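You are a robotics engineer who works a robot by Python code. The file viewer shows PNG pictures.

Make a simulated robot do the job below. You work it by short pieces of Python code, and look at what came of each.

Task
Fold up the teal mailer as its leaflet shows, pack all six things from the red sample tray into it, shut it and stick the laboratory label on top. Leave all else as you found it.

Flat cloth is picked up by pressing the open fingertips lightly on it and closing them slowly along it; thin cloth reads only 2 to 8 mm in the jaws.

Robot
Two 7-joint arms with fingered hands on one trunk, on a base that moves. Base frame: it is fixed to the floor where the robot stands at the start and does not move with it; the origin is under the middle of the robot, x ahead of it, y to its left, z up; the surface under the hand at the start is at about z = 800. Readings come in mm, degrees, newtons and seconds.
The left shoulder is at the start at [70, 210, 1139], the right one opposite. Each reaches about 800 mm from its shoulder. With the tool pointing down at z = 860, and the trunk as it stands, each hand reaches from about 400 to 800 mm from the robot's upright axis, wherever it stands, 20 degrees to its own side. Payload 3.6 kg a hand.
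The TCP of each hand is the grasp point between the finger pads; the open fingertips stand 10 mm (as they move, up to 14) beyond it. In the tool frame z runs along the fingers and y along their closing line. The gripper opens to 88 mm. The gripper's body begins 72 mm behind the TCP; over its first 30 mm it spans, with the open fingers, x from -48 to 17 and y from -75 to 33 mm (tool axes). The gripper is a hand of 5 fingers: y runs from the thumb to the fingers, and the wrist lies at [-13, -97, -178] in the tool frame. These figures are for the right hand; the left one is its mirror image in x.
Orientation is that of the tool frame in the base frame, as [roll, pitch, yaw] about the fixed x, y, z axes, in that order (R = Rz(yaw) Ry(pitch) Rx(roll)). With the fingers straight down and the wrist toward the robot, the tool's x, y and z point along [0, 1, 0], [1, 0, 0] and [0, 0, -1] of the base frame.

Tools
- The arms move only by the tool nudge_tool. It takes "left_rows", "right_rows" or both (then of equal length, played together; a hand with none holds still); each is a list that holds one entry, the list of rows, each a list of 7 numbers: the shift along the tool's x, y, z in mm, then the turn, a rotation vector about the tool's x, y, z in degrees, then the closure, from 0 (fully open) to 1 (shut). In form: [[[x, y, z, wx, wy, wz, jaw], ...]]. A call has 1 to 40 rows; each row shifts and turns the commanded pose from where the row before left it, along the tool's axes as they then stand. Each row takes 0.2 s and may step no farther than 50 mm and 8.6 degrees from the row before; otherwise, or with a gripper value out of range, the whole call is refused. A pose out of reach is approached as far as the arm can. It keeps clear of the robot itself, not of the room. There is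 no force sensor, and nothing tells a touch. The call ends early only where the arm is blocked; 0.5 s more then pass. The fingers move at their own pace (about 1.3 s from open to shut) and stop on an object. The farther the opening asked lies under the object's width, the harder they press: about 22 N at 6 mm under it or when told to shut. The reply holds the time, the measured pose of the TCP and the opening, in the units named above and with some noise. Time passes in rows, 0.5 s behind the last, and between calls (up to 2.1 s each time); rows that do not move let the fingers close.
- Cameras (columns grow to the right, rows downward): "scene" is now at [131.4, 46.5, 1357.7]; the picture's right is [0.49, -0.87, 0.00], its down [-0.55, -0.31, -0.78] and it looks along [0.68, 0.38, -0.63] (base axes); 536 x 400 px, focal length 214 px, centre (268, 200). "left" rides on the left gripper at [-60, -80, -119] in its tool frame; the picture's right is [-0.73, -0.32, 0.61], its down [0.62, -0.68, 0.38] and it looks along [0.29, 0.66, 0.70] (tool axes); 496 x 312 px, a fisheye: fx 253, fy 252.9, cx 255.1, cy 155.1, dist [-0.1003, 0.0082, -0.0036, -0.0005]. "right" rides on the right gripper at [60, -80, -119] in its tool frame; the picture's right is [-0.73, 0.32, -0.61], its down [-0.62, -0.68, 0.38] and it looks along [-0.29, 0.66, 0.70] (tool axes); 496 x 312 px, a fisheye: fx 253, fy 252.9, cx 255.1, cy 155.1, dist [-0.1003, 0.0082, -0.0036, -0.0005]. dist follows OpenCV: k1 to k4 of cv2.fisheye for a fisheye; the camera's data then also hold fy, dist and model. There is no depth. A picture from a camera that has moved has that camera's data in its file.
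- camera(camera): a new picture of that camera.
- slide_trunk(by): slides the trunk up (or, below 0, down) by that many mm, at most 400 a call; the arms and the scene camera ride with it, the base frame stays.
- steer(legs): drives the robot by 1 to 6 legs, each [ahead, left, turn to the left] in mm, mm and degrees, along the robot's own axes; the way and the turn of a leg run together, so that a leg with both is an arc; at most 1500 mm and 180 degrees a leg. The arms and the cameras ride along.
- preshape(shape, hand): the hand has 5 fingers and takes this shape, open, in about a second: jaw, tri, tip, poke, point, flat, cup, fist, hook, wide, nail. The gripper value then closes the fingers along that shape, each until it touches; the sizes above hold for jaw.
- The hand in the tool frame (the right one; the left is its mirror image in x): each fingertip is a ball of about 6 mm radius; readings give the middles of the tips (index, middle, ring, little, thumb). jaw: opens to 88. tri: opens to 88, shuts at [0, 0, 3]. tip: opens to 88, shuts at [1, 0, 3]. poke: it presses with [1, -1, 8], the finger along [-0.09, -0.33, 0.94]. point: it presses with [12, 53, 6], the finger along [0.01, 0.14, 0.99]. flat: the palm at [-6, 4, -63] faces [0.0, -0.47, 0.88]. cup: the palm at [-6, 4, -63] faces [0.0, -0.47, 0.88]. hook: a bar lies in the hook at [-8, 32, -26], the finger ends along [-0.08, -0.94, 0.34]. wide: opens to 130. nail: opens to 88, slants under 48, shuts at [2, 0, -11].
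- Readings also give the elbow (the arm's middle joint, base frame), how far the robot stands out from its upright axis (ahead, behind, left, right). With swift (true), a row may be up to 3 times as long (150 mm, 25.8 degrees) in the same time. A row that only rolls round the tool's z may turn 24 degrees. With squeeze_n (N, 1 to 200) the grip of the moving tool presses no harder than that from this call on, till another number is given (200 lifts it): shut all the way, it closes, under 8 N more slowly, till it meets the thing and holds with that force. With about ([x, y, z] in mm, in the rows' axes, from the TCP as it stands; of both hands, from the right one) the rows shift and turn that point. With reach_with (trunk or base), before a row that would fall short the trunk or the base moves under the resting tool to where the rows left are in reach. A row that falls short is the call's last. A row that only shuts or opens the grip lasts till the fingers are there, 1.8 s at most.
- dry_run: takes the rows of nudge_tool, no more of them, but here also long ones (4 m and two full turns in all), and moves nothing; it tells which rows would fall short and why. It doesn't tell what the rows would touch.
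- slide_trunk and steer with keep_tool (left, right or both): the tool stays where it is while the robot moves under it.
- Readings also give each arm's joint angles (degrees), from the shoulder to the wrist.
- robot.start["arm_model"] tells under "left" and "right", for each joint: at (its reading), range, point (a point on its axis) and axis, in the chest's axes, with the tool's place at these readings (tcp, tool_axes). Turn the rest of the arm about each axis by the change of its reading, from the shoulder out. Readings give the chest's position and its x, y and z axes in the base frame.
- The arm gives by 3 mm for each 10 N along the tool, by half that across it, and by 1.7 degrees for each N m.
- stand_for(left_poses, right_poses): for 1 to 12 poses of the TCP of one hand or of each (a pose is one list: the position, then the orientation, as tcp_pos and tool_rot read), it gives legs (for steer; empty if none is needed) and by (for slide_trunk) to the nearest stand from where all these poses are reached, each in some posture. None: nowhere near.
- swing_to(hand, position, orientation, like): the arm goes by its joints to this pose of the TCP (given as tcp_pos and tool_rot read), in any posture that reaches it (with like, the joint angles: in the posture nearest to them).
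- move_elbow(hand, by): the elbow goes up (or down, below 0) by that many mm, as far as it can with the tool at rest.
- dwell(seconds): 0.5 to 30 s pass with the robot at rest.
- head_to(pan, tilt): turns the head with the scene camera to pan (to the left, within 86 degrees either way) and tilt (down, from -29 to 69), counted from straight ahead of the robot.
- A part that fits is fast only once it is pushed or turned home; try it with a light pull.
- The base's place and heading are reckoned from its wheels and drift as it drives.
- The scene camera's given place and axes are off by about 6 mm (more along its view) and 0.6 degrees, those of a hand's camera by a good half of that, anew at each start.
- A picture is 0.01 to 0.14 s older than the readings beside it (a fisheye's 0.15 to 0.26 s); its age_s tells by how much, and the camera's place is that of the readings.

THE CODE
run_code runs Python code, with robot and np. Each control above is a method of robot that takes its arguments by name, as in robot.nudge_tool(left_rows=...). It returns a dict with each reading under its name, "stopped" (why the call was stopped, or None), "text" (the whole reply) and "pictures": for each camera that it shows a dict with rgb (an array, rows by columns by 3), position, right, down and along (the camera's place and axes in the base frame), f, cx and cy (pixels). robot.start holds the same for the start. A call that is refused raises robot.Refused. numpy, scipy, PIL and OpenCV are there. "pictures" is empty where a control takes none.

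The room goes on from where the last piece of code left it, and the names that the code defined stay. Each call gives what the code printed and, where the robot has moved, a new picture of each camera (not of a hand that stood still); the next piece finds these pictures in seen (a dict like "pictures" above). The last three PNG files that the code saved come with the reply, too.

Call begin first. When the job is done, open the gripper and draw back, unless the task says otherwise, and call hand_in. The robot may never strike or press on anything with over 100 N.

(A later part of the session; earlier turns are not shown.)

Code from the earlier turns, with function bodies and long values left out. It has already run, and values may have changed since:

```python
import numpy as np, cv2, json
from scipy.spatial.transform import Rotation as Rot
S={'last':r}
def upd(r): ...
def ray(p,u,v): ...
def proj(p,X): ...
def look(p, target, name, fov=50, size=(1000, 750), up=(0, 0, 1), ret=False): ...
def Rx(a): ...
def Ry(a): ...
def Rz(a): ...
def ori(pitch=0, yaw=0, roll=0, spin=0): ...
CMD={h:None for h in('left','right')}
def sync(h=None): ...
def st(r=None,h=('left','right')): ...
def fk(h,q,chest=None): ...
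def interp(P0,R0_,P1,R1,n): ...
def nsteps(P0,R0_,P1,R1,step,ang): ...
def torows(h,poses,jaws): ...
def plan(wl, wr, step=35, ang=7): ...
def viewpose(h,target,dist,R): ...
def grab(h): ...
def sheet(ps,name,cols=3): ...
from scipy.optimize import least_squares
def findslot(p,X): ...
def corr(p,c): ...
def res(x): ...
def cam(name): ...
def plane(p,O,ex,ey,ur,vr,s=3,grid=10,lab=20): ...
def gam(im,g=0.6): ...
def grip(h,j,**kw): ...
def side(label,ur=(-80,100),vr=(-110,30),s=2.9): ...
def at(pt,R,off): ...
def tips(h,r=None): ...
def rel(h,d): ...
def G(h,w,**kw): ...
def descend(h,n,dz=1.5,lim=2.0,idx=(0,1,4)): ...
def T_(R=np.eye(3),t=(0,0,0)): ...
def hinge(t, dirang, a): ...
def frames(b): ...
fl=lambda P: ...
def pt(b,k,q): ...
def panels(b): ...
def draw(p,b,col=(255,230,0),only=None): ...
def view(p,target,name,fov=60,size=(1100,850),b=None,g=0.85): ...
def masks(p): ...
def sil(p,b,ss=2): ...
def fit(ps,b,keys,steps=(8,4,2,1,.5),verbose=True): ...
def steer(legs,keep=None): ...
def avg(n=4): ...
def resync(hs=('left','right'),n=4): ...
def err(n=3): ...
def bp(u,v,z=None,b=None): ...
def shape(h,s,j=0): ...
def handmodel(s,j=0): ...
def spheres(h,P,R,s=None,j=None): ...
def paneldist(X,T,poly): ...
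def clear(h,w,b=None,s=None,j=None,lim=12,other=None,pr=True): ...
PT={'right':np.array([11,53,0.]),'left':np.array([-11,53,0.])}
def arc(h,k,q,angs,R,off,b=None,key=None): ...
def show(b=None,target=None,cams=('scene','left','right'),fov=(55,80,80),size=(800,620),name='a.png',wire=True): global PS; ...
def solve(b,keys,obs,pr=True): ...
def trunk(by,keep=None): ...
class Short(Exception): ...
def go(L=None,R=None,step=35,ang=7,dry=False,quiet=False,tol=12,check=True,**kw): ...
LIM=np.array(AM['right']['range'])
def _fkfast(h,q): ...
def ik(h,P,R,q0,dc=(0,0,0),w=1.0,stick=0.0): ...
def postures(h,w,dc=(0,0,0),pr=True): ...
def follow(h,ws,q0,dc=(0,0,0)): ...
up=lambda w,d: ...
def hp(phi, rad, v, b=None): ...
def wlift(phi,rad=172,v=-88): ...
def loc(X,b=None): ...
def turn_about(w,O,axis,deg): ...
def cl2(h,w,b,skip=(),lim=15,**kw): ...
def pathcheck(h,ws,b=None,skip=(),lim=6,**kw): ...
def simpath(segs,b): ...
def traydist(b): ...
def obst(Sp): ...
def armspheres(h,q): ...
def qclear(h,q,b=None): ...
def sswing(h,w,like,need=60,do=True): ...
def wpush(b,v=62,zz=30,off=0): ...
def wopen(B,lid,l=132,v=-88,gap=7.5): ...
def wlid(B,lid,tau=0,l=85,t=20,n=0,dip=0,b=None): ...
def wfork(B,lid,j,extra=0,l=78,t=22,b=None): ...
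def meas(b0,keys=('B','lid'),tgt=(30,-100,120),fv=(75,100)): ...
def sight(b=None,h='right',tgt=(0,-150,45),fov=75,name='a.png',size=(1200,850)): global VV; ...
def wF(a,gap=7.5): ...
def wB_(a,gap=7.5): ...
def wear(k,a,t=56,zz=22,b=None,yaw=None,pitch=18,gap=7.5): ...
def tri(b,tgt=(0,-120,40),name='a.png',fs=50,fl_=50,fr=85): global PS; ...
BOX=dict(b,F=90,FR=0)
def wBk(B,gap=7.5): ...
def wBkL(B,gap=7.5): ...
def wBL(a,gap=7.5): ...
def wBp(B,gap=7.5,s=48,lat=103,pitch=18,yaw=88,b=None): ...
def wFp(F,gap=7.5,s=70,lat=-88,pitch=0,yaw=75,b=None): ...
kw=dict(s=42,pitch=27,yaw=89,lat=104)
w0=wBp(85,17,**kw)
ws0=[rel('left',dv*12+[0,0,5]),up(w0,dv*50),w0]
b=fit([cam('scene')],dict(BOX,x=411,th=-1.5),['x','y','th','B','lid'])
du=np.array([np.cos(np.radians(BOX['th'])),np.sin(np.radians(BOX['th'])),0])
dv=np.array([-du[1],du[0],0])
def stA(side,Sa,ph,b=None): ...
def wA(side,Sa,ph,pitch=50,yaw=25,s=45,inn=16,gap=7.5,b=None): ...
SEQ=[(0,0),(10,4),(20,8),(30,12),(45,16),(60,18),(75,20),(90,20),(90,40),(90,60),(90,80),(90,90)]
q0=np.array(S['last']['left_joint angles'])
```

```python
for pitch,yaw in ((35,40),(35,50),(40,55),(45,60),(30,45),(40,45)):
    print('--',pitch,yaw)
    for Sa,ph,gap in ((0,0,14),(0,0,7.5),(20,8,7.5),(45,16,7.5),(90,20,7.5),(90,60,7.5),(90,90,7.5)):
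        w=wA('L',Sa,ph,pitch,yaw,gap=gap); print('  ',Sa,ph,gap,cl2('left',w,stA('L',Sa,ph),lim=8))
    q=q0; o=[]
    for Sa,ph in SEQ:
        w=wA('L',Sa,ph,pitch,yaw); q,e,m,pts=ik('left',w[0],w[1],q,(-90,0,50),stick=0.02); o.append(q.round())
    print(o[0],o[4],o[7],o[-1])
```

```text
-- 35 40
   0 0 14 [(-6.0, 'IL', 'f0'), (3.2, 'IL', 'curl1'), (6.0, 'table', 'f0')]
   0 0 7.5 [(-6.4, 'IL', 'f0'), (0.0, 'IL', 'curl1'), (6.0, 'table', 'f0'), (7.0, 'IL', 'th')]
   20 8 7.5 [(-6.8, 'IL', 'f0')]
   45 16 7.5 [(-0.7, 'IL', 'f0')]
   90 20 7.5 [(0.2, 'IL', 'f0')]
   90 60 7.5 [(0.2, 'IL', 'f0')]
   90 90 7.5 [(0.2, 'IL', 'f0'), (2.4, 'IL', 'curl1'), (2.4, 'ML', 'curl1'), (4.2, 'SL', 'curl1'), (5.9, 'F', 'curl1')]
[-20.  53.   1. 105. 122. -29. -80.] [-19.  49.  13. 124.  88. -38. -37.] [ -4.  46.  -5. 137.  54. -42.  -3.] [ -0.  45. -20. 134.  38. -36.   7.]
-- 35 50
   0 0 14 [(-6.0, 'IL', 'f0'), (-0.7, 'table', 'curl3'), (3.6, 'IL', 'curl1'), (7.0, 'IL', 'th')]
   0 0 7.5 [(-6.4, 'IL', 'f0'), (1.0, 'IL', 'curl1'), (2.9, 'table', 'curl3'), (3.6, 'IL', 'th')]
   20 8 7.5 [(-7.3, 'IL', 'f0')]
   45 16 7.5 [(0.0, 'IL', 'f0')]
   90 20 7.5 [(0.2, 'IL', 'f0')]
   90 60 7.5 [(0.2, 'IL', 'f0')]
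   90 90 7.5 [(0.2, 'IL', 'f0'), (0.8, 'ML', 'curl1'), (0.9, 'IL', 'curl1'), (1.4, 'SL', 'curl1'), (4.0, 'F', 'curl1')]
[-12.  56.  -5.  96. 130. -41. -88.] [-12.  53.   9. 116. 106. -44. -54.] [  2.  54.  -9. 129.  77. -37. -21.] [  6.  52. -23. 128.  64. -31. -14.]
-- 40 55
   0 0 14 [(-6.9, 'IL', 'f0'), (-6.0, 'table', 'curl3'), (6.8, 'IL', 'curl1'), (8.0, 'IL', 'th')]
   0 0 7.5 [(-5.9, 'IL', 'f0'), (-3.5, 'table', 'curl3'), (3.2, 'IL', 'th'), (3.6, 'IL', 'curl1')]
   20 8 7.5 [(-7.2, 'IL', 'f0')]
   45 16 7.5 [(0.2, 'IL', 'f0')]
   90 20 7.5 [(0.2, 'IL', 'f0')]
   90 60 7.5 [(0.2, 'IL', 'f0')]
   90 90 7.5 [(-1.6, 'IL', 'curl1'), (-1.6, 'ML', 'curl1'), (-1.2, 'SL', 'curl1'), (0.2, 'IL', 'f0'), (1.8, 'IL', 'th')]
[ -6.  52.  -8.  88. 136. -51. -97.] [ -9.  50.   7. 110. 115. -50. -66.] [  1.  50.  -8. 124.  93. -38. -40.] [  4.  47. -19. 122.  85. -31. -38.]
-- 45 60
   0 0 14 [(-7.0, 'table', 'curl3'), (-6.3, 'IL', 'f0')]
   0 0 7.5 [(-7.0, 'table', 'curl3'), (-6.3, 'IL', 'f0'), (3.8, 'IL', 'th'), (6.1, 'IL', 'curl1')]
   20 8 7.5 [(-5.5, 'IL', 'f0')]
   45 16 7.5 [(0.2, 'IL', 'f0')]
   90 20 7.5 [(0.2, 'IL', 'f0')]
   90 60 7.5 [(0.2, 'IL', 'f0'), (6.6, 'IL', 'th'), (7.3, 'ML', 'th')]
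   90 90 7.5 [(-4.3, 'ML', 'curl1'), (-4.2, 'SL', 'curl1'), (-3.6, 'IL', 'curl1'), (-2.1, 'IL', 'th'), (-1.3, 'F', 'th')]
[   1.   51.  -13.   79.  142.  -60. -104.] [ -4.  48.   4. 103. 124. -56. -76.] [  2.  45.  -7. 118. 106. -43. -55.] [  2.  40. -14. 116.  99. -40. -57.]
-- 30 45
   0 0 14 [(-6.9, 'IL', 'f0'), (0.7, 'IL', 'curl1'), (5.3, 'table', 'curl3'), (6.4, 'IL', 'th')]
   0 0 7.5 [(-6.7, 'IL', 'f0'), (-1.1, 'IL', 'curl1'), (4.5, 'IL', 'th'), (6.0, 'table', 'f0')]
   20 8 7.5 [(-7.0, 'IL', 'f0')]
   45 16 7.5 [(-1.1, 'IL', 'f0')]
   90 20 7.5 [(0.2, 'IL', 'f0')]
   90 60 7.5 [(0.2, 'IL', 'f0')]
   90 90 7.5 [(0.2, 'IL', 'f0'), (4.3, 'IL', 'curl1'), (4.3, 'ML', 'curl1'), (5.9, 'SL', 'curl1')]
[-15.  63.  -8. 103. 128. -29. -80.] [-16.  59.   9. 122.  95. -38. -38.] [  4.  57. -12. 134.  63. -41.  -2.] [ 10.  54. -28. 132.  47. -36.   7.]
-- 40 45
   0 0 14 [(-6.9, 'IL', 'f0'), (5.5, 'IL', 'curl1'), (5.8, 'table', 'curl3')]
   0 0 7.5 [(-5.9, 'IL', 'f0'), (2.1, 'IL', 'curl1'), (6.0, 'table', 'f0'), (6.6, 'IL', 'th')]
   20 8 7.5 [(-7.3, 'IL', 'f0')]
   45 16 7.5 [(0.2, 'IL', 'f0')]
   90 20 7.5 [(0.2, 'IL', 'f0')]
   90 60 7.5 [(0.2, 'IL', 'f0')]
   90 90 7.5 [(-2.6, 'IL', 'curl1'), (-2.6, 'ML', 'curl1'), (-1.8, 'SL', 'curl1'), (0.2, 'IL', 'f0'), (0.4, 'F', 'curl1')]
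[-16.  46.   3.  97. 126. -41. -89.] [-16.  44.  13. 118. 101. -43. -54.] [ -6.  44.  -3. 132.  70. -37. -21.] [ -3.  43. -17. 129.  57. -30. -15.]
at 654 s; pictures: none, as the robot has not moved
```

```python
for u,yaw in ((10,80),(16,80),(16,72)):
    w=(bp(u,-38,808.5),ori(0,yaw+BOX['th'])); print(u,yaw,cl2('right',w,BOX,skip=('base',),lim=25,s='jaw',j=0.3))
WH=(bp(14,-38,808.5),ori(0,78+BOX['th']))
def pathA(side,b=None):
    out=[]
    for Sa,ph in [(0,0),(8,3),(16,6),(24,9),(32,12),(40,14),(48,16),(56,18),(64,19),(72,20),(81,20),(90,20),(90,35),(90,50),(90,65),(90,80),(90,92)]:
        f=np.clip((Sa-24)/40,0,1)
        out.append((Sa,ph,wA(side,Sa,ph,pitch=45-18*f-4*np.clip((ph-50)/40,0,1),yaw=40+40*f,inn=16+34*f,b=b)))
    return out
PA=pathA('L')
for dc in ((0,0,0),(-50,0,0)):
    q=q0
    for Sa,ph,w in PA[::2]:
        q,e,m,pts=ik('left',w[0],w[1],q,dc,stick=0.02); print(dc[0],Sa,ph,'e%.0f m%.0f'%(e,m),q.round(),cl2('left',w,stA('L',Sa,ph),lim=8,other=WH) if dc[0]==0 else '')
```

```text
10 80 [(-1.0, 'table', 'f0'), (16.8, 'B', 'f3'), (17.2, 'BR', 'wrist'), (18.1, 'B', 'palm'), (18.5, 'lid', 'palm')]
16 80 [(-1.0, 'table', 'f0'), (10.8, 'B', 'f3'), (12.1, 'B', 'palm'), (12.6, 'lid', 'palm'), (15.7, 'BR', 'wrist')]
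16 72 [(-1.0, 'table', 'f0'), (5.9, 'B', 'f3'), (10.5, 'B', 'palm'), (11.0, 'lid', 'palm'), (14.2, 'lid', 'f3')]
0 0 0 e0 m26 [-36.  27.  28. 118. 115. -51. -81.] [(-6.3, 'IL', 'f0'), (4.5, 'IL', 'curl1'), (6.0, 'table', 'f0')]
0 16 6 e0 m19 [-36.  26.  33. 125. 110. -52. -71.] [(-6.8, 'IL', 'f0')]
0 32 12 e0 m17 [-32.  37.  33. 127. 111. -54. -60.] [(-2.2, 'IL', 'f0')]
0 48 16 e0 m22 [-20.  58.  22. 122. 120. -58. -58.] [(0.2, 'IL', 'f0')]
0 64 19 e0 m15 [ 18.  68. -12. 113. 125. -66. -59.] [(0.2, 'IL', 'f0')]
0 81 20 e0 m21 [ 28.  68. -23. 118. 123. -60. -53.] [(0.2, 'IL', 'f0')]
0 90 35 e0 m24 [ 34.  66. -31. 120. 118. -55. -48.] [(0.2, 'IL', 'f0')]
0 90 65 e0 m23 [ 38.  64. -38. 121. 114. -52. -45.] [(0.2, 'IL', 'f0')]
0 90 92 e0 m22 [ 41.  64. -44. 122. 110. -51. -43.] [(-0.2, 'IL', 'th'), (-0.2, 'ML', 'th'), (0.2, 'IL', 'f0'), (4.4, 'SL', 'th')]
-50 0 0 e0 m32 [-28.  34.  20. 112. 116. -44. -80.] 
-50 16 6 e0 m25 [-27.  34.  25. 119. 109. -46. -68.] 
-50 32 12 e0 m24 [-22.  44.  24. 120. 110. -50. -59.] 
-50 48 16 e0 m23 [ -2.  60.   7. 113. 119. -58. -58.] 
-50 64 19 e0 m12 [ 36.  63. -27. 102. 124. -69. -60.] 
-50 81 20 e0 m19 [ 44.  63. -38. 106. 124. -62. -56.] 
-50 90 35 e0 m24 [ 48.  61. -44. 109. 121. -57. -52.] 
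-50 90 65 e0 m27 [ 50.  59. -49. 110. 117. -54. -49.] 
-50 90 92 e0 m28 [ 52.  59. -53. 110. 114. -53. -48.]
at 654 s; pictures: none, as the robot has not moved
```

```python
WH=(bp(11,-38,808.7),ori(0,80+BOX['th']))
ws=[up(WH,30),up(WH,6)]
pathcheck('right',ws,lim=10,skip=('base',))
G('right',ws,step=15); G('right',[WH],step=5)
kwF=dict(s=70,lat=-85,pitch=0,yaw=90)
w1=wFp(91,16,**kwF)
ws=[rel('left',dv*70+du*5),(bp(40,235,880),ori(18,-85)),(bp(-30,215,915),ori(5,-88)),up(w1,35)]
pathcheck('left',ws+[w1],lim=12)
G('left',ws,step=25)
G('left',[w1],step=10)
tri(BOX,tgt=(-60,80,60),fs=40,fl_=70,fr=80)
```

```text
right path 4 steps; worst [((5.2, 'table', 'f0'), 3)]
right [416.9, -38.4, 812.8] [-179.9, -0.3, 169.2] gap 61.0 err [-2.6  1.2 -1.9] [-0.   0.3  0. ] q [86.1, 42.1, -98.9, 112.1, 90.6, -44.0, -12.3] elb [287.3, -398.0, 1043.3]
right [418.1, -37.1, 811.2] [179.7, -0.2, 169.4] gap 60.5 err [-1.4  2.5  2.5] [0.3 0.1 0.2] q [85.7, 41.9, -98.8, 111.7, 90.4, -43.7, -12.7] elb [289.4, -397.6, 1043.6]
left path 27 steps; worst [((2.9, 'FL', 'th'), 26), ((8.5, 'F', 'f0'), 25), ((11.1, 'F', 'f0'), 24), ((11.8, 'B', 'f0'), 0)]
left [361.5, 136.3, 901.6] [179.9, 0.2, -0.7] gap 80.7 err [-1.2 -0.9 -4.1] [-0.1  0.2  0.1] q [86.6, 64.2, -84.1, 124.4, 110.6, -61.5, -34.9] elb [204.0, 471.1, 1065.8]
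left [361.8, 136.7, 866.6] [179.9, 0.2, -0.7] gap 80.7 err [-0.9 -0.5 -4.1] [-0.1  0.2  0.1] q [82.1, 64.2, -86.1, 124.0, 106.7, -58.1, -37.0] elb [202.7, 471.5, 1054.2]
at 662 s; pictures: scene, right, left, a.png
```

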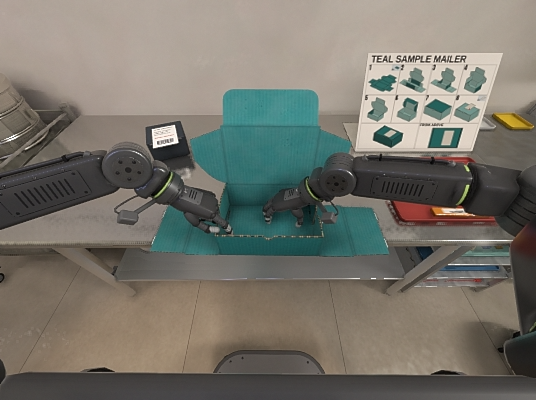

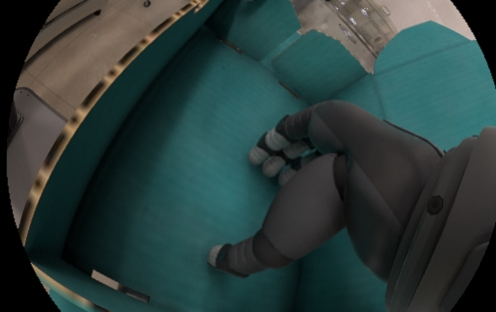

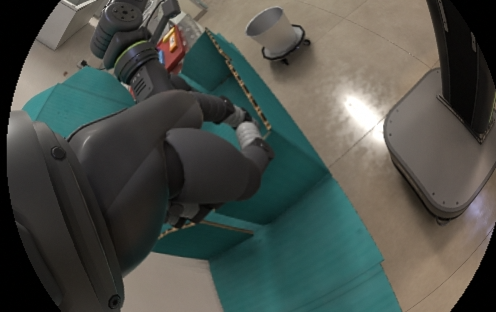

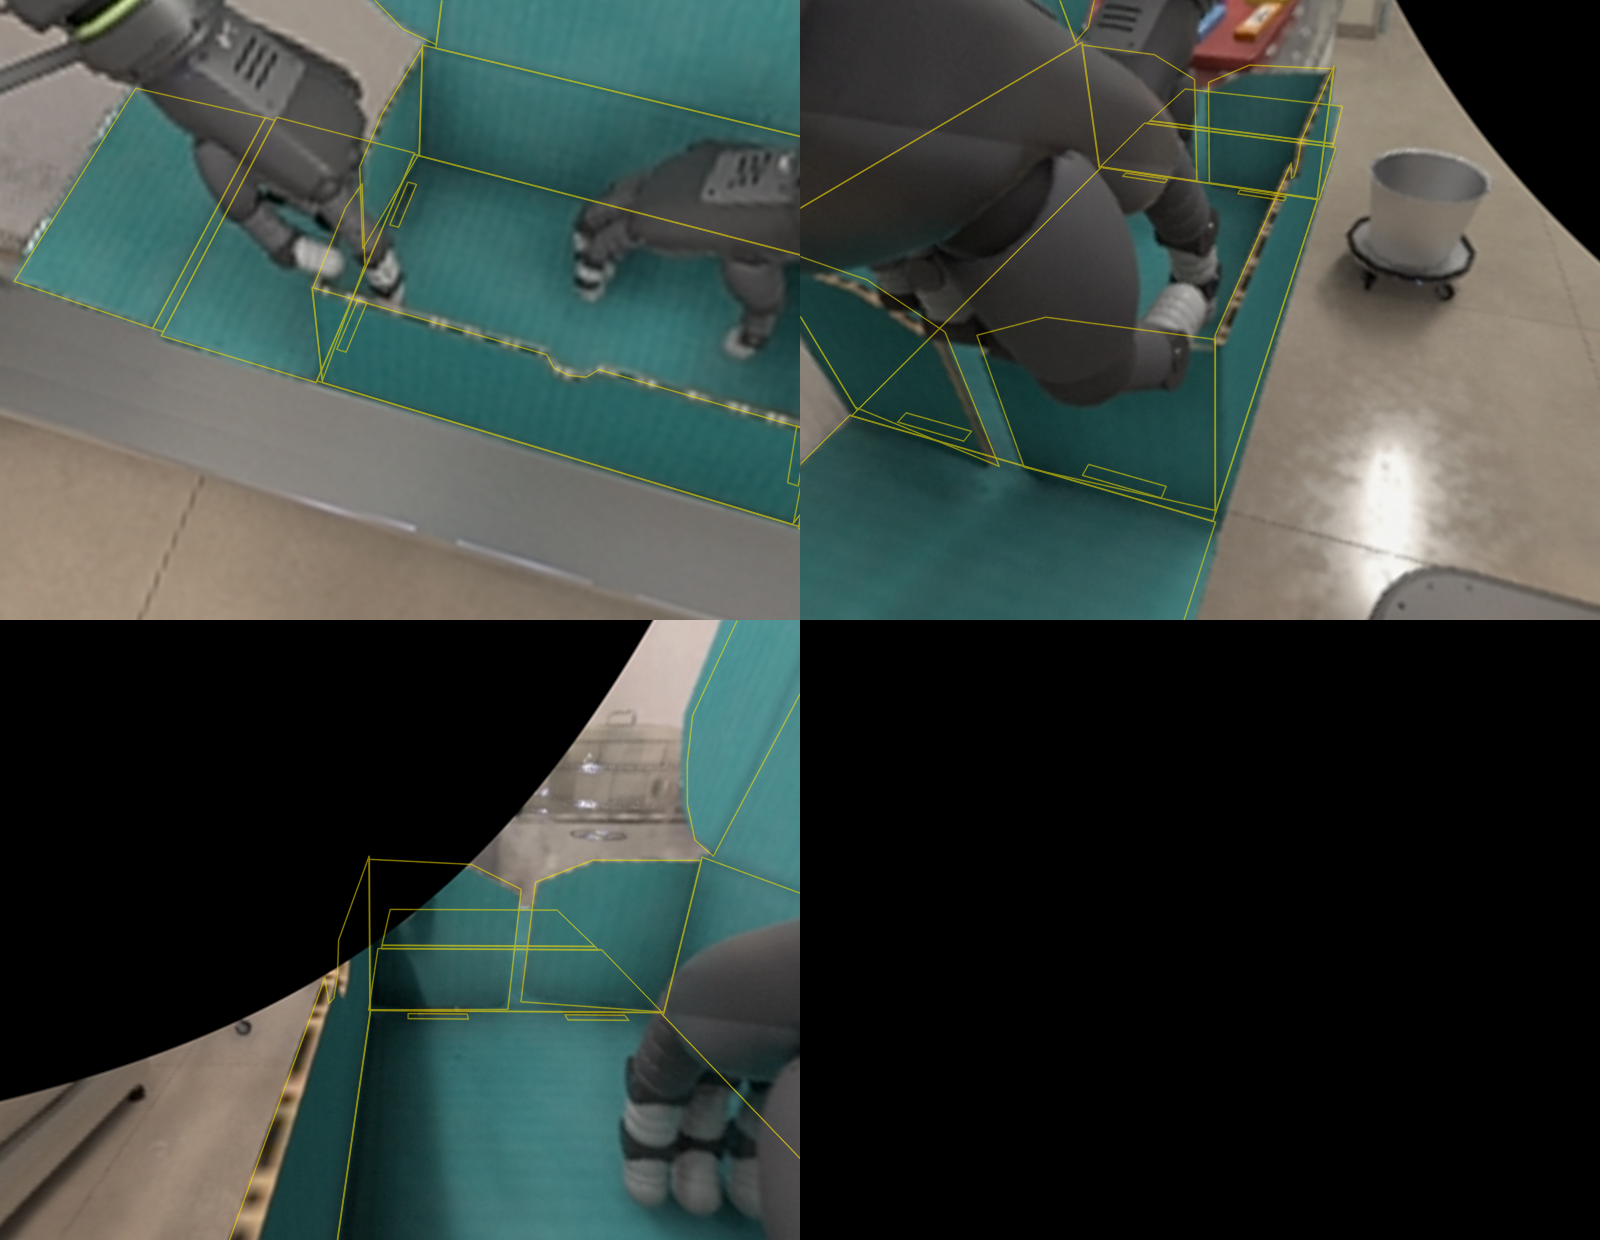

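```python
G('left',[up(w1,5),up(wFp(91,8,**kwF),5),up(wFp(87,7.5,**kwF),5)],step=4)
G('left',[up(w1,5),up(w1,45)],step=12)
tri(dict(BOX,F=88),tgt=(-60,80,60),fs=40,fl_=70,fr=80)
```

```text
left [349.9, 135.3, 874.1] [179.8, 0.2, -0.7] gap 0.0 err [ 0.6 -2.  -2.2] [-0.2  0.2  0.1] q [82.5, 65.6, -85.4, 127.0, 106.4, -58.2, -34.9] elb [196.9, 475.8, 1054.9]
left [360.3, 136.3, 911.1] [179.8, 0.2, -0.7] gap 80.6 err [-2.4 -0.9 -4.6] [-0.2  0.2  0.1] q [86.0, 63.9, -81.5, 124.3, 111.1, -63.2, -34.0] elb [205.9, 470.1, 1064.3]
at 666 s; pictures: scene, left, a.png
```

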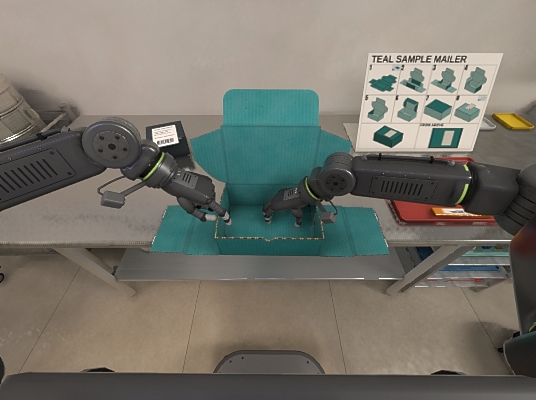

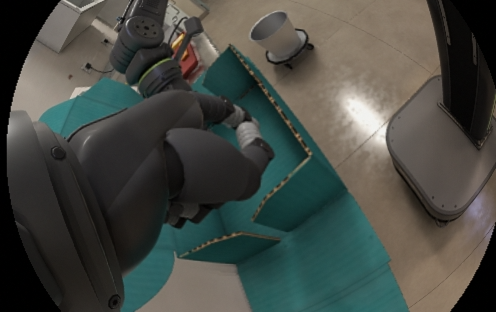

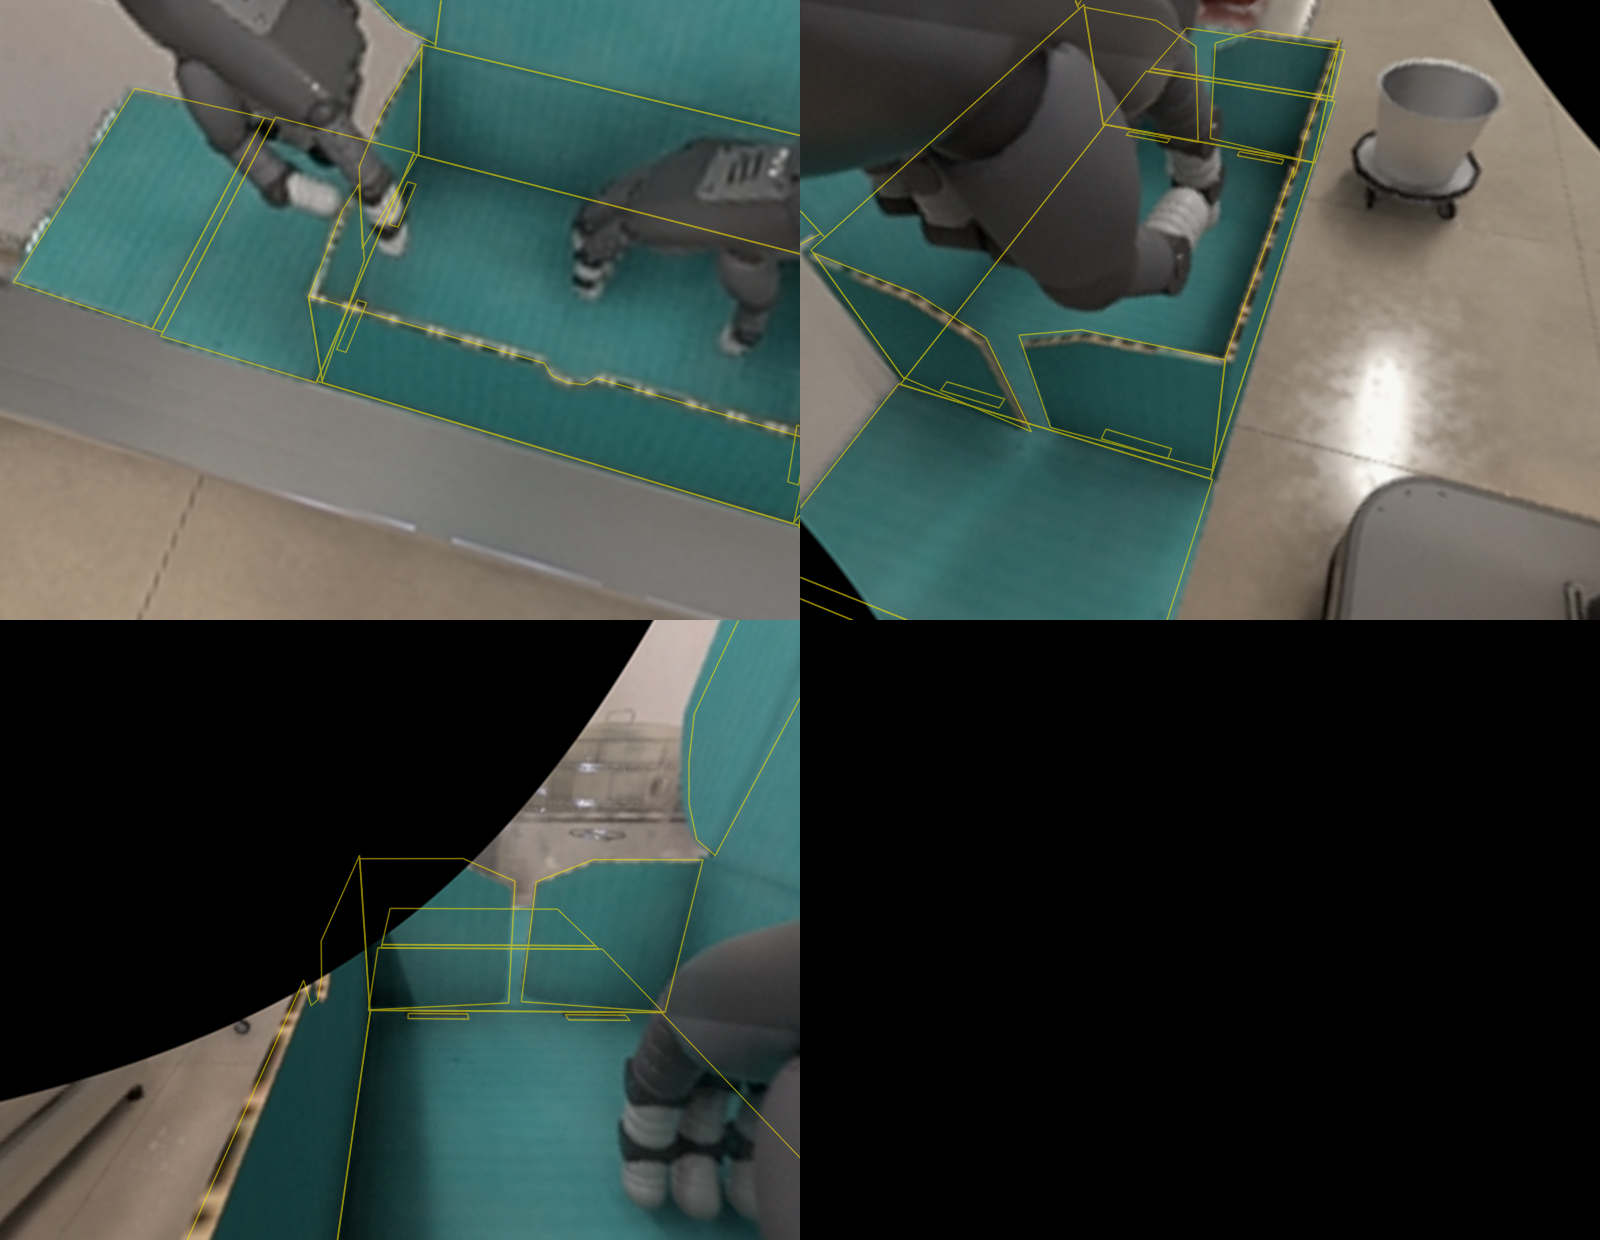

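```python
BOX.update(F=88.5)
wS=wA('L',0,0,45,40,gap=35,inn=15); wS0=wA('L',0,0,45,40,gap=35,inn=-22)
ws=[at(bp(-70,235,915),ori(15,-75),PT['left']),at(bp(-100,252,880),ori(45,-41),PT['left']),wS0,wS]
pathcheck('left',ws,lim=12)
go(L=ws+[w for _,_,w in PA[1:]],dry=True)
G('left',ws[:3],step=25)
tri(BOX,tgt=(-60,230,0),fs=45,fl_=70,fr=80)
```

```text
left path 32 steps; worst [((7.0, 'table', 'f0'), 31)]
40 rows: ['left hand would fall short: row 14, 15, 16, 17, 18 (row 14: joint 3, 5 at its end (1 is at the shoulder); short by 23.0 mm and 0.0 degrees; another posture of the arm reaches the last pose; with reach_with the robot looks for a place from which the rows are in reach)']
['left hand would fall short: row 16, 17, 18, 19 (row 16: joint 3, 5 at its end (1 is at the shoulder); short by 12.0 mm and 0.0 degrees; another posture of the arm reaches the last pose; with reach_with the robot looks for a place from which the rows are in reach)']
Traceback (most recent call last):
  File "code112", line 6, in <module>
    G('left',ws[:3],step=25)
    ~^^^^^^^^^^^^^^^^^^^^^^^
  File "code16", line 13, in G
    def G(h,w,**kw): return go(**{('L' if h=='left' else 'R'):w},**kw)
                            ~~^^^^^^^^^^^^^^^^^^^^^^^^^^^^^^^^^^^^^^^^
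  File "code40", line 14, in go
    print([l for l in d['text'].split('\n') if 'fingertips' not in l]); raise Short('dry run fails at chunk %d'%s)
                                                                        ^^^^^^^^^^^^^^^^^^^^^^^^^^^^^^^^^^^^^^^^^^
Short: dry run fails at chunk 0
at 666 s; pictures: scene
```

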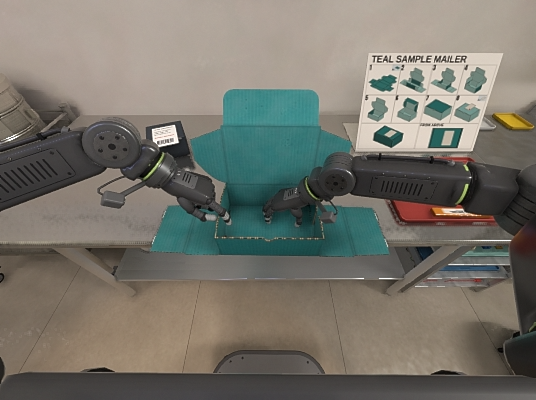

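```python
G('left',ws[:1],step=25)
r=upd(robot.move_elbow(hand='left',by=-110)); st(r,['left'])
go(L=ws[1:]+[w for _,_,w in PA[1:]],dry=True)
```

```text
left [339.3, 287.0, 898.1] [164.9, 0.0, 15.2] gap 80.6 err [-0.4  0.2 -3.2] [-0.1 -0.   0.2] q [74.4, 97.0, -80.7, 120.9, 136.0, -55.6, -68.4] elb [37.1, 515.1, 1076.1]
left [339.0, 287.0, 897.8] [165.0, 0.2, 15.0] gap 80.6 err [-0.7  0.2 -3.5] [-0.1  0.2  0. ] q [149.1, 103.6, -145.9, 120.9, 123.7, -66.6, -57.9] elb [38.9, 510.0, 1009.7]
35 rows: ['left hand would fall short: row 9, 10, 11, 12, 13 (row 9: joint 2, 3 at its end (1 is at the shoulder); short by 20.0 mm and 0.0 degrees; another posture of the arm reaches the last pose; with reach_with the robot looks for a place from which the rows are in reach)']
at 671 s; pictures: scene, left
```

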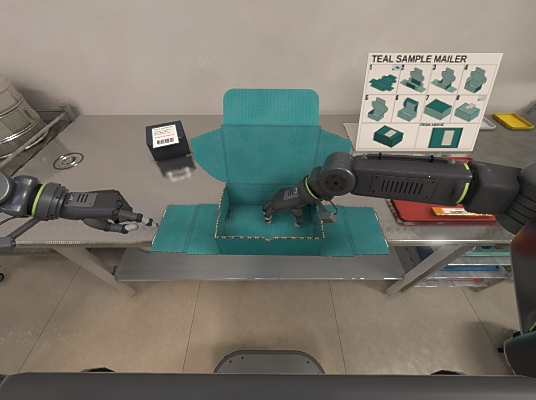

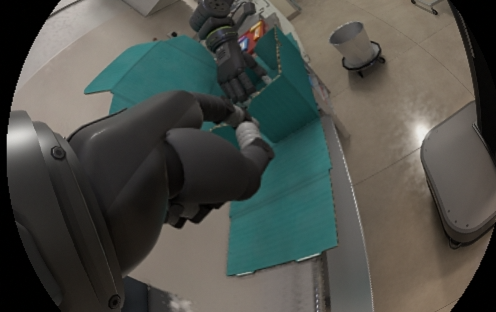

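```python
r=upd(robot.move_elbow(hand='left',by=60)); st(r,['left'])
w=at(bp(5,200,915),ori(15,-75),PT['left'])
pathcheck('left',[w],lim=20)
G('left',[w],step=25)
```

```text
left [339.1, 286.9, 897.9] [165.0, 0.1, 15.0] gap 80.6 err [-0.6  0.1 -3.4] [-0.   0.1  0. ] q [111.4, 97.5, -116.3, 120.7, 131.2, -58.0, -65.7] elb [37.4, 517.4, 1062.3]
left path 6 steps; worst []
left [415.2, 249.0, 899.5] [164.9, 0.1, 15.1] gap 80.6 err [ 1.  -1.7 -1.8] [-0.1  0.1  0.1] q [107.5, 79.7, -115.8, 110.2, 137.0, -49.5, -66.3] elb [126.2, 502.7, 1090.9]
at 674 s; pictures: scene, left
```

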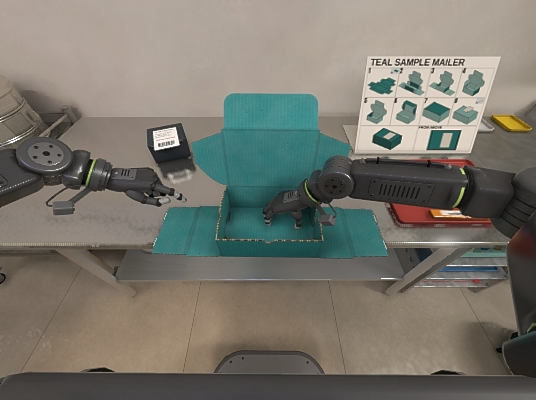

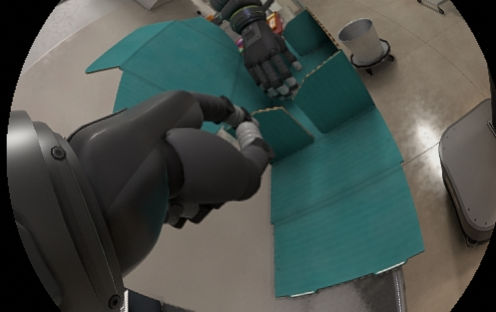

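```python
def selfmotion(h,w,qs,q0=None):
    r=S['last']; C=np.array(r['chest axes']).T; c=np.array(r['chest position'])
    Pc=C.T@(np.array(w[0])-c); Rc=C.T@w[1]; q=np.array(r[h+'_joint angles'] if q0 is None else q0,float)
    for a in qs:
        def res(x):
            p,Rr,_,_=_fkfast(h,np.r_[a,x]); return np.r_[p-Pc,Rot.from_matrix(Rr@Rc.T).as_rotvec(degrees=True)*3]
        s=least_squares(res,q[1:]); q=np.r_[a,s.x]; pts=_fkfast(h,q)[2]@C.T+c
        print(q.round(),'e %.1f'%np.linalg.norm(s.fun),'elbow',pts[3].round())
print(LIM.tolist(),S['last']['chest position'])
selfmotion('left',CMD['left'],[130,120,107,95,80,60,40,20,0])
```

```text
[[-66.0, 170.0], [-23.0, 147.0], [-147.0, 147.0], [2.0, 144.0], [-164.0, 164.0], [-81.0, 81.0], [-172.0, 172.0]] [-25.9, -1.5, 1081.2]
[ 130.   76. -143.  109.  146.  -46.  -74.] e 0.0 elbow [ 130.  499. 1124.]
[ 120.   78. -130.  109.  142.  -48.  -70.] e 0.0 elbow [ 127.  502. 1108.]
[ 107.   80. -115.  109.  137.  -50.  -67.] e 0.0 elbow [ 125.  503. 1094.]
[  95.   80. -102.  109.  135.  -52.  -65.] e 0.0 elbow [ 123.  504. 1083.]
[ 80.  80. -85. 109. 131. -54. -63.] e 0.0 elbow [ 122.  504. 1071.]
[ 60.  79. -63. 109. 127. -57. -60.] e 0.0 elbow [ 121.  503. 1053.]
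[ 40.  76. -39. 109. 122. -61. -56.] e 0.0 elbow [ 120.  499. 1026.]
[ 20.  51.  -0. 109. 100. -87. -46.] e 0.7 elbow [137. 444. 909.]
[  0.  77.  -0. 117. 119. -55. -57.] e 31.8 elbow [  73.  505. 1012.]
at 674 s; pictures: none, as the robot has not moved
```

```python
r=upd(robot.move_elbow(hand='left',by=-50)); st(r,['left'])
ws=[at(bp(-45,235,890),ori(30,-55),PT['left']),at(bp(-97,252,850),ori(42,-41),PT['left']),wS0,wS]
go(L=ws+[w for _,_,w in PA[1:]],dry=True)
```

```text
left [414.9, 248.9, 899.8] [164.9, 0.0, 15.1] gap 80.6 err [ 0.7 -1.8 -1.5] [-0.1 -0.   0.1] q [83.9, 80.9, -84.7, 110.7, 131.2, -55.8, -58.6] elb [120.5, 503.7, 1050.1]
34 rows: ['every row is in reach']
at 676 s; pictures: scene
```

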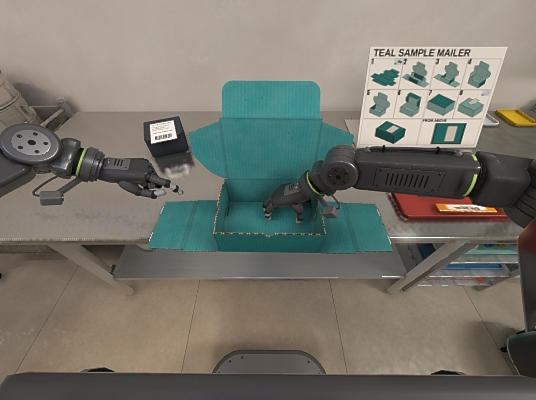

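```python
pathcheck('left',ws,lim=12)
G('left',ws[:3],step=25)
st()
tri(BOX,tgt=(-60,230,0),fs=45,fl_=70,fr=80)
```

```text
left path 21 steps; worst [((7.0, 'table', 'f0'), 20)]
left [294.2, 284.2, 725.9] [135.3, 0.1, 49.0] gap 80.6 err [-1.2 -1.4 -2.6] [ 0.1  0.3 -0.2] q [112.1, 127.7, -147.8, 127.1, 165.0, -29.3, -119.0] elb [-107.7, 459.7, 904.2]
left [294.2, 284.2, 725.9] [135.3, 0.1, 49.0] gap 80.6 err [-1.2 -1.4 -2.6] [ 0.1  0.3 -0.2] q [112.1, 127.7, -147.8, 127.1, 165.0, -29.3, -119.0] elb [-107.7, 459.7, 904.2]
right [419.1, -36.7, 812.2] [179.5, 0.0, 169.3] gap 61.2 err [-0.4  2.9  3.5] [ 0.5 -0.1  0.1] q [97.4, 42.4, -99.8, 113.3, 100.8, -46.5, -12.6] elb [284.8, -399.3, 1020.4]
at 681 s; pictures: scene, left, a.png
```

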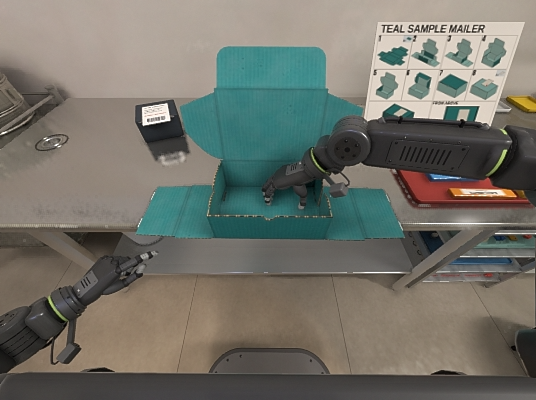

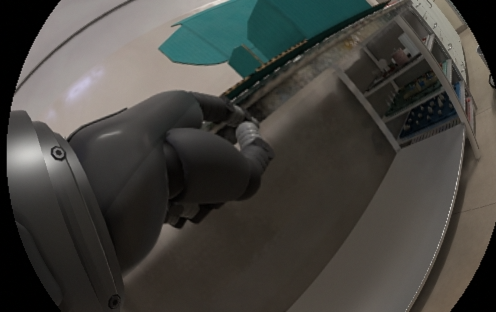

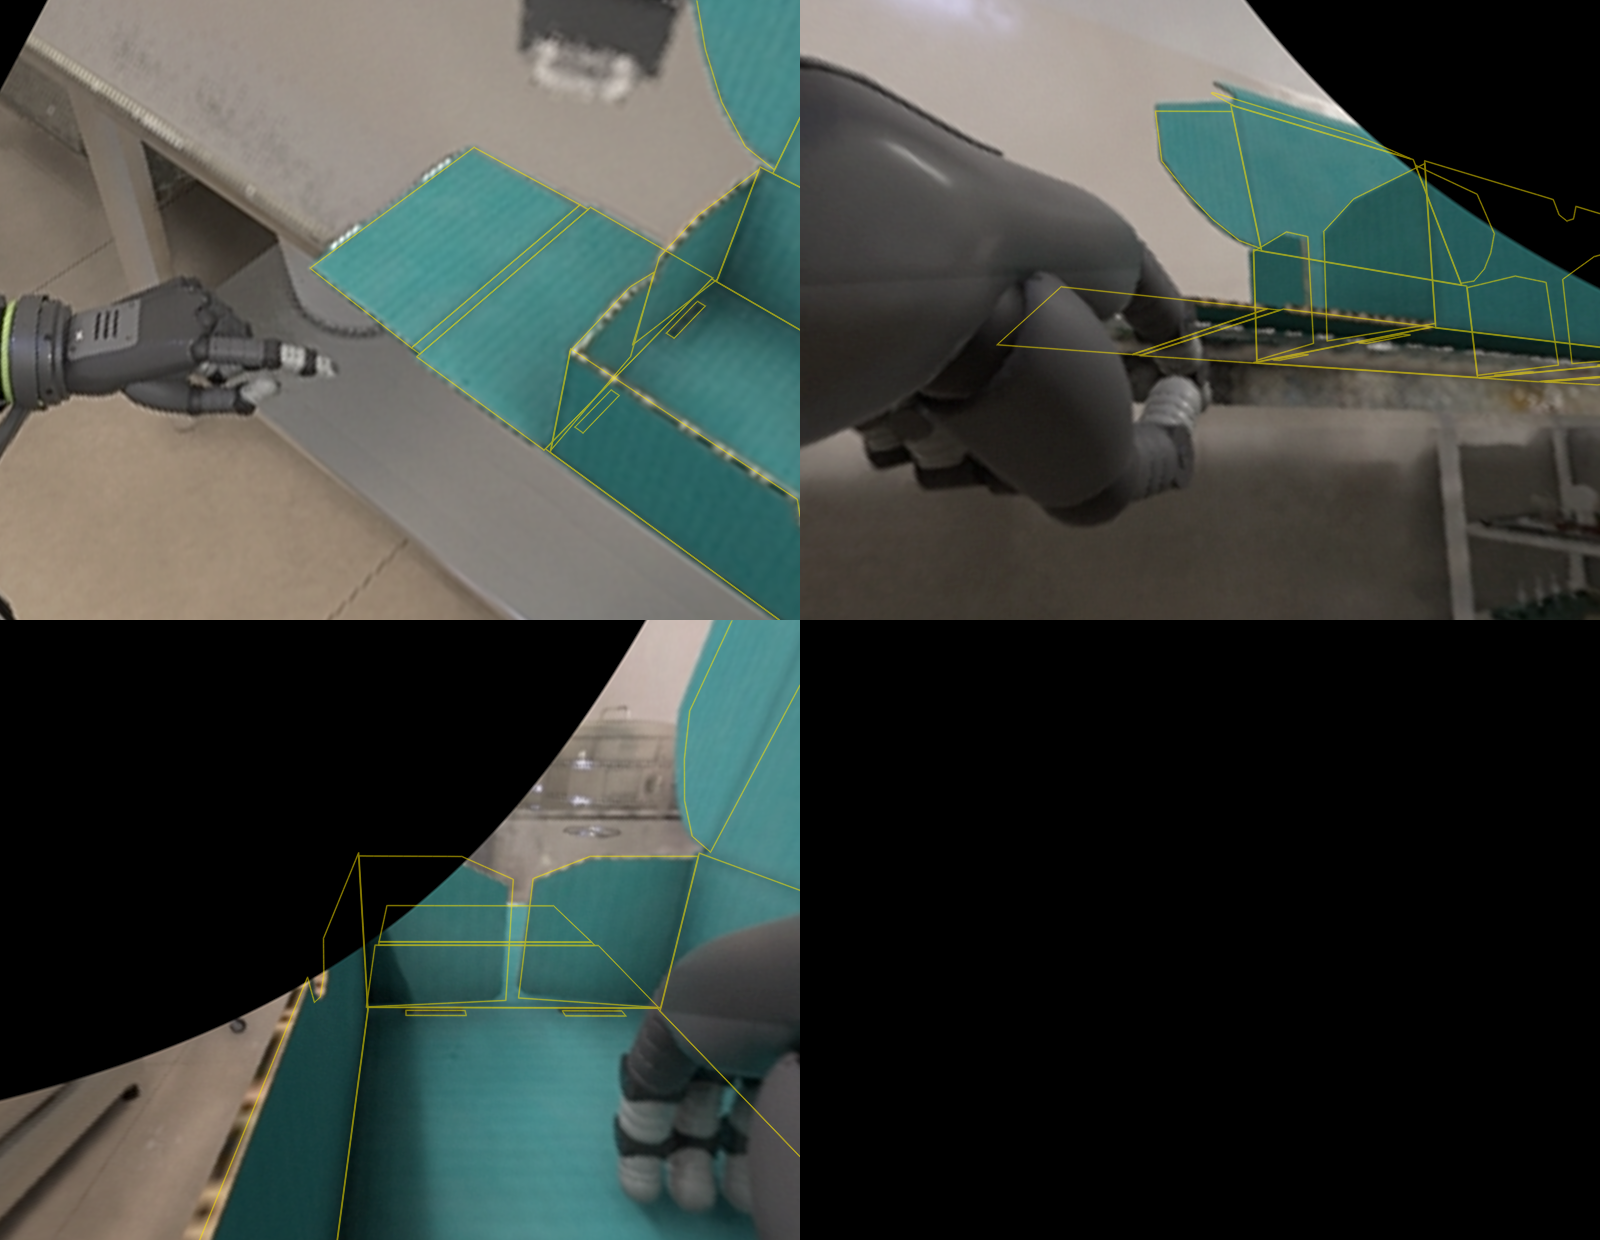

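```python
go(L=[wS]+[w for _,_,w in PA[1:]],dry=True)
G('left',[wS],step=10)
G('left',[w for _,_,w in PA[:5]],step=10,ang=4)
st(); print(S['last']['chest position'])
tri(stA('L',32,12),tgt=(-40,200,40),fs=55,fl_=80,fr=80)
```

```text
24 rows: ['every row is in reach']
left [330.4, 285.3, 727.5] [135.3, 0.1, 49.0] gap 80.6 err [-2.   0.2 -1. ] [ 0.1  0.3 -0.2] q [117.2, 122.0, -147.8, 126.3, 165.0, -25.1, -113.2] elb [-77.6, 478.9, 886.4]
left [342.4, 266.8, 839.3] [138.4, -0.2, 41.3] gap 80.6 err [-0.7 -1.1 -0.7] [-0.  -0.3  0.1] q [98.9, 113.0, -116.5, 133.2, 160.4, -25.5, -90.9] elb [-45.8, 502.2, 971.2]
left [342.4, 266.8, 839.3] [138.4, -0.2, 41.3] gap 80.6 err [-0.7 -1.1 -0.7] [-0.  -0.3  0.1] q [98.9, 113.0, -116.5, 133.2, 160.4, -25.5, -90.9] elb [-45.8, 502.2, 971.2]
right [418.9, -36.5, 812.4] [179.3, 0.0, 169.1] gap 60.8 err [-0.6  3.1  3.7] [ 0.7 -0.1 -0.1] q [103.3, 41.5, -107.6, 113.4, 104.7, -41.0, -14.3] elb [286.3, -395.4, 1046.1]
[-25.7, -2.6, 997.9]
at 687 s; pictures: scene, left, a.png
```

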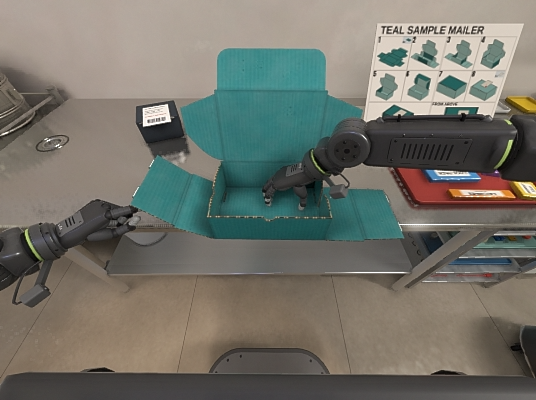

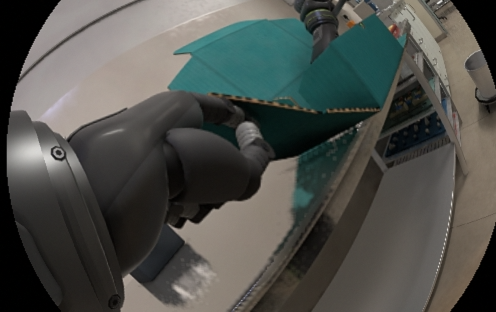

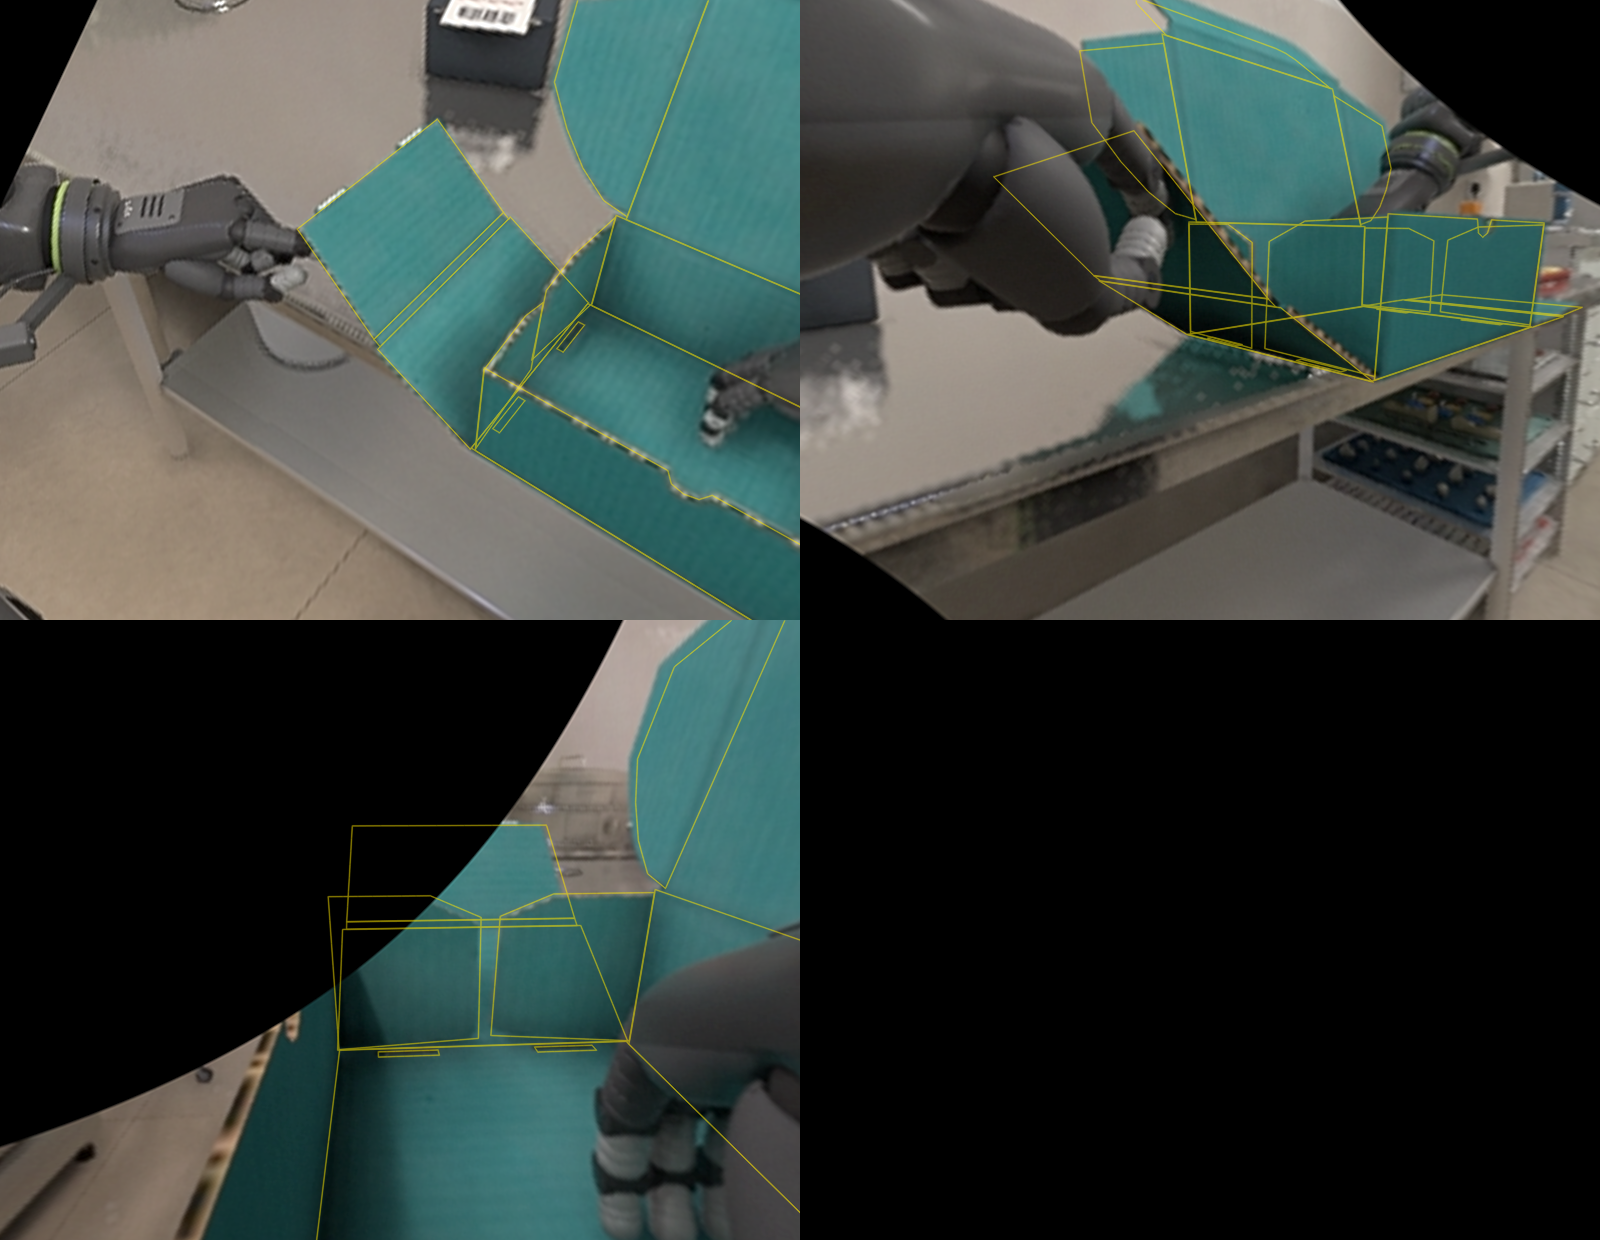

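```python
G('left',[w for _,_,w in PA[5:11]],step=12,ang=5)
tri(stA('L',81,20),tgt=(0,120,80),fs=50,fl_=90,fr=80)
```

```text
left [389.4, 175.2, 910.2] [152.7, 0.0, 9.1] gap 80.6 err [-0.7 -1.8 -1.3] [-0.3 -0.  -0.1] q [97.8, 79.3, -93.4, 118.4, 145.0, -49.6, -60.6] elb [130.2, 504.6, 1008.3]
at 690 s; pictures: scene, left, a.png
```

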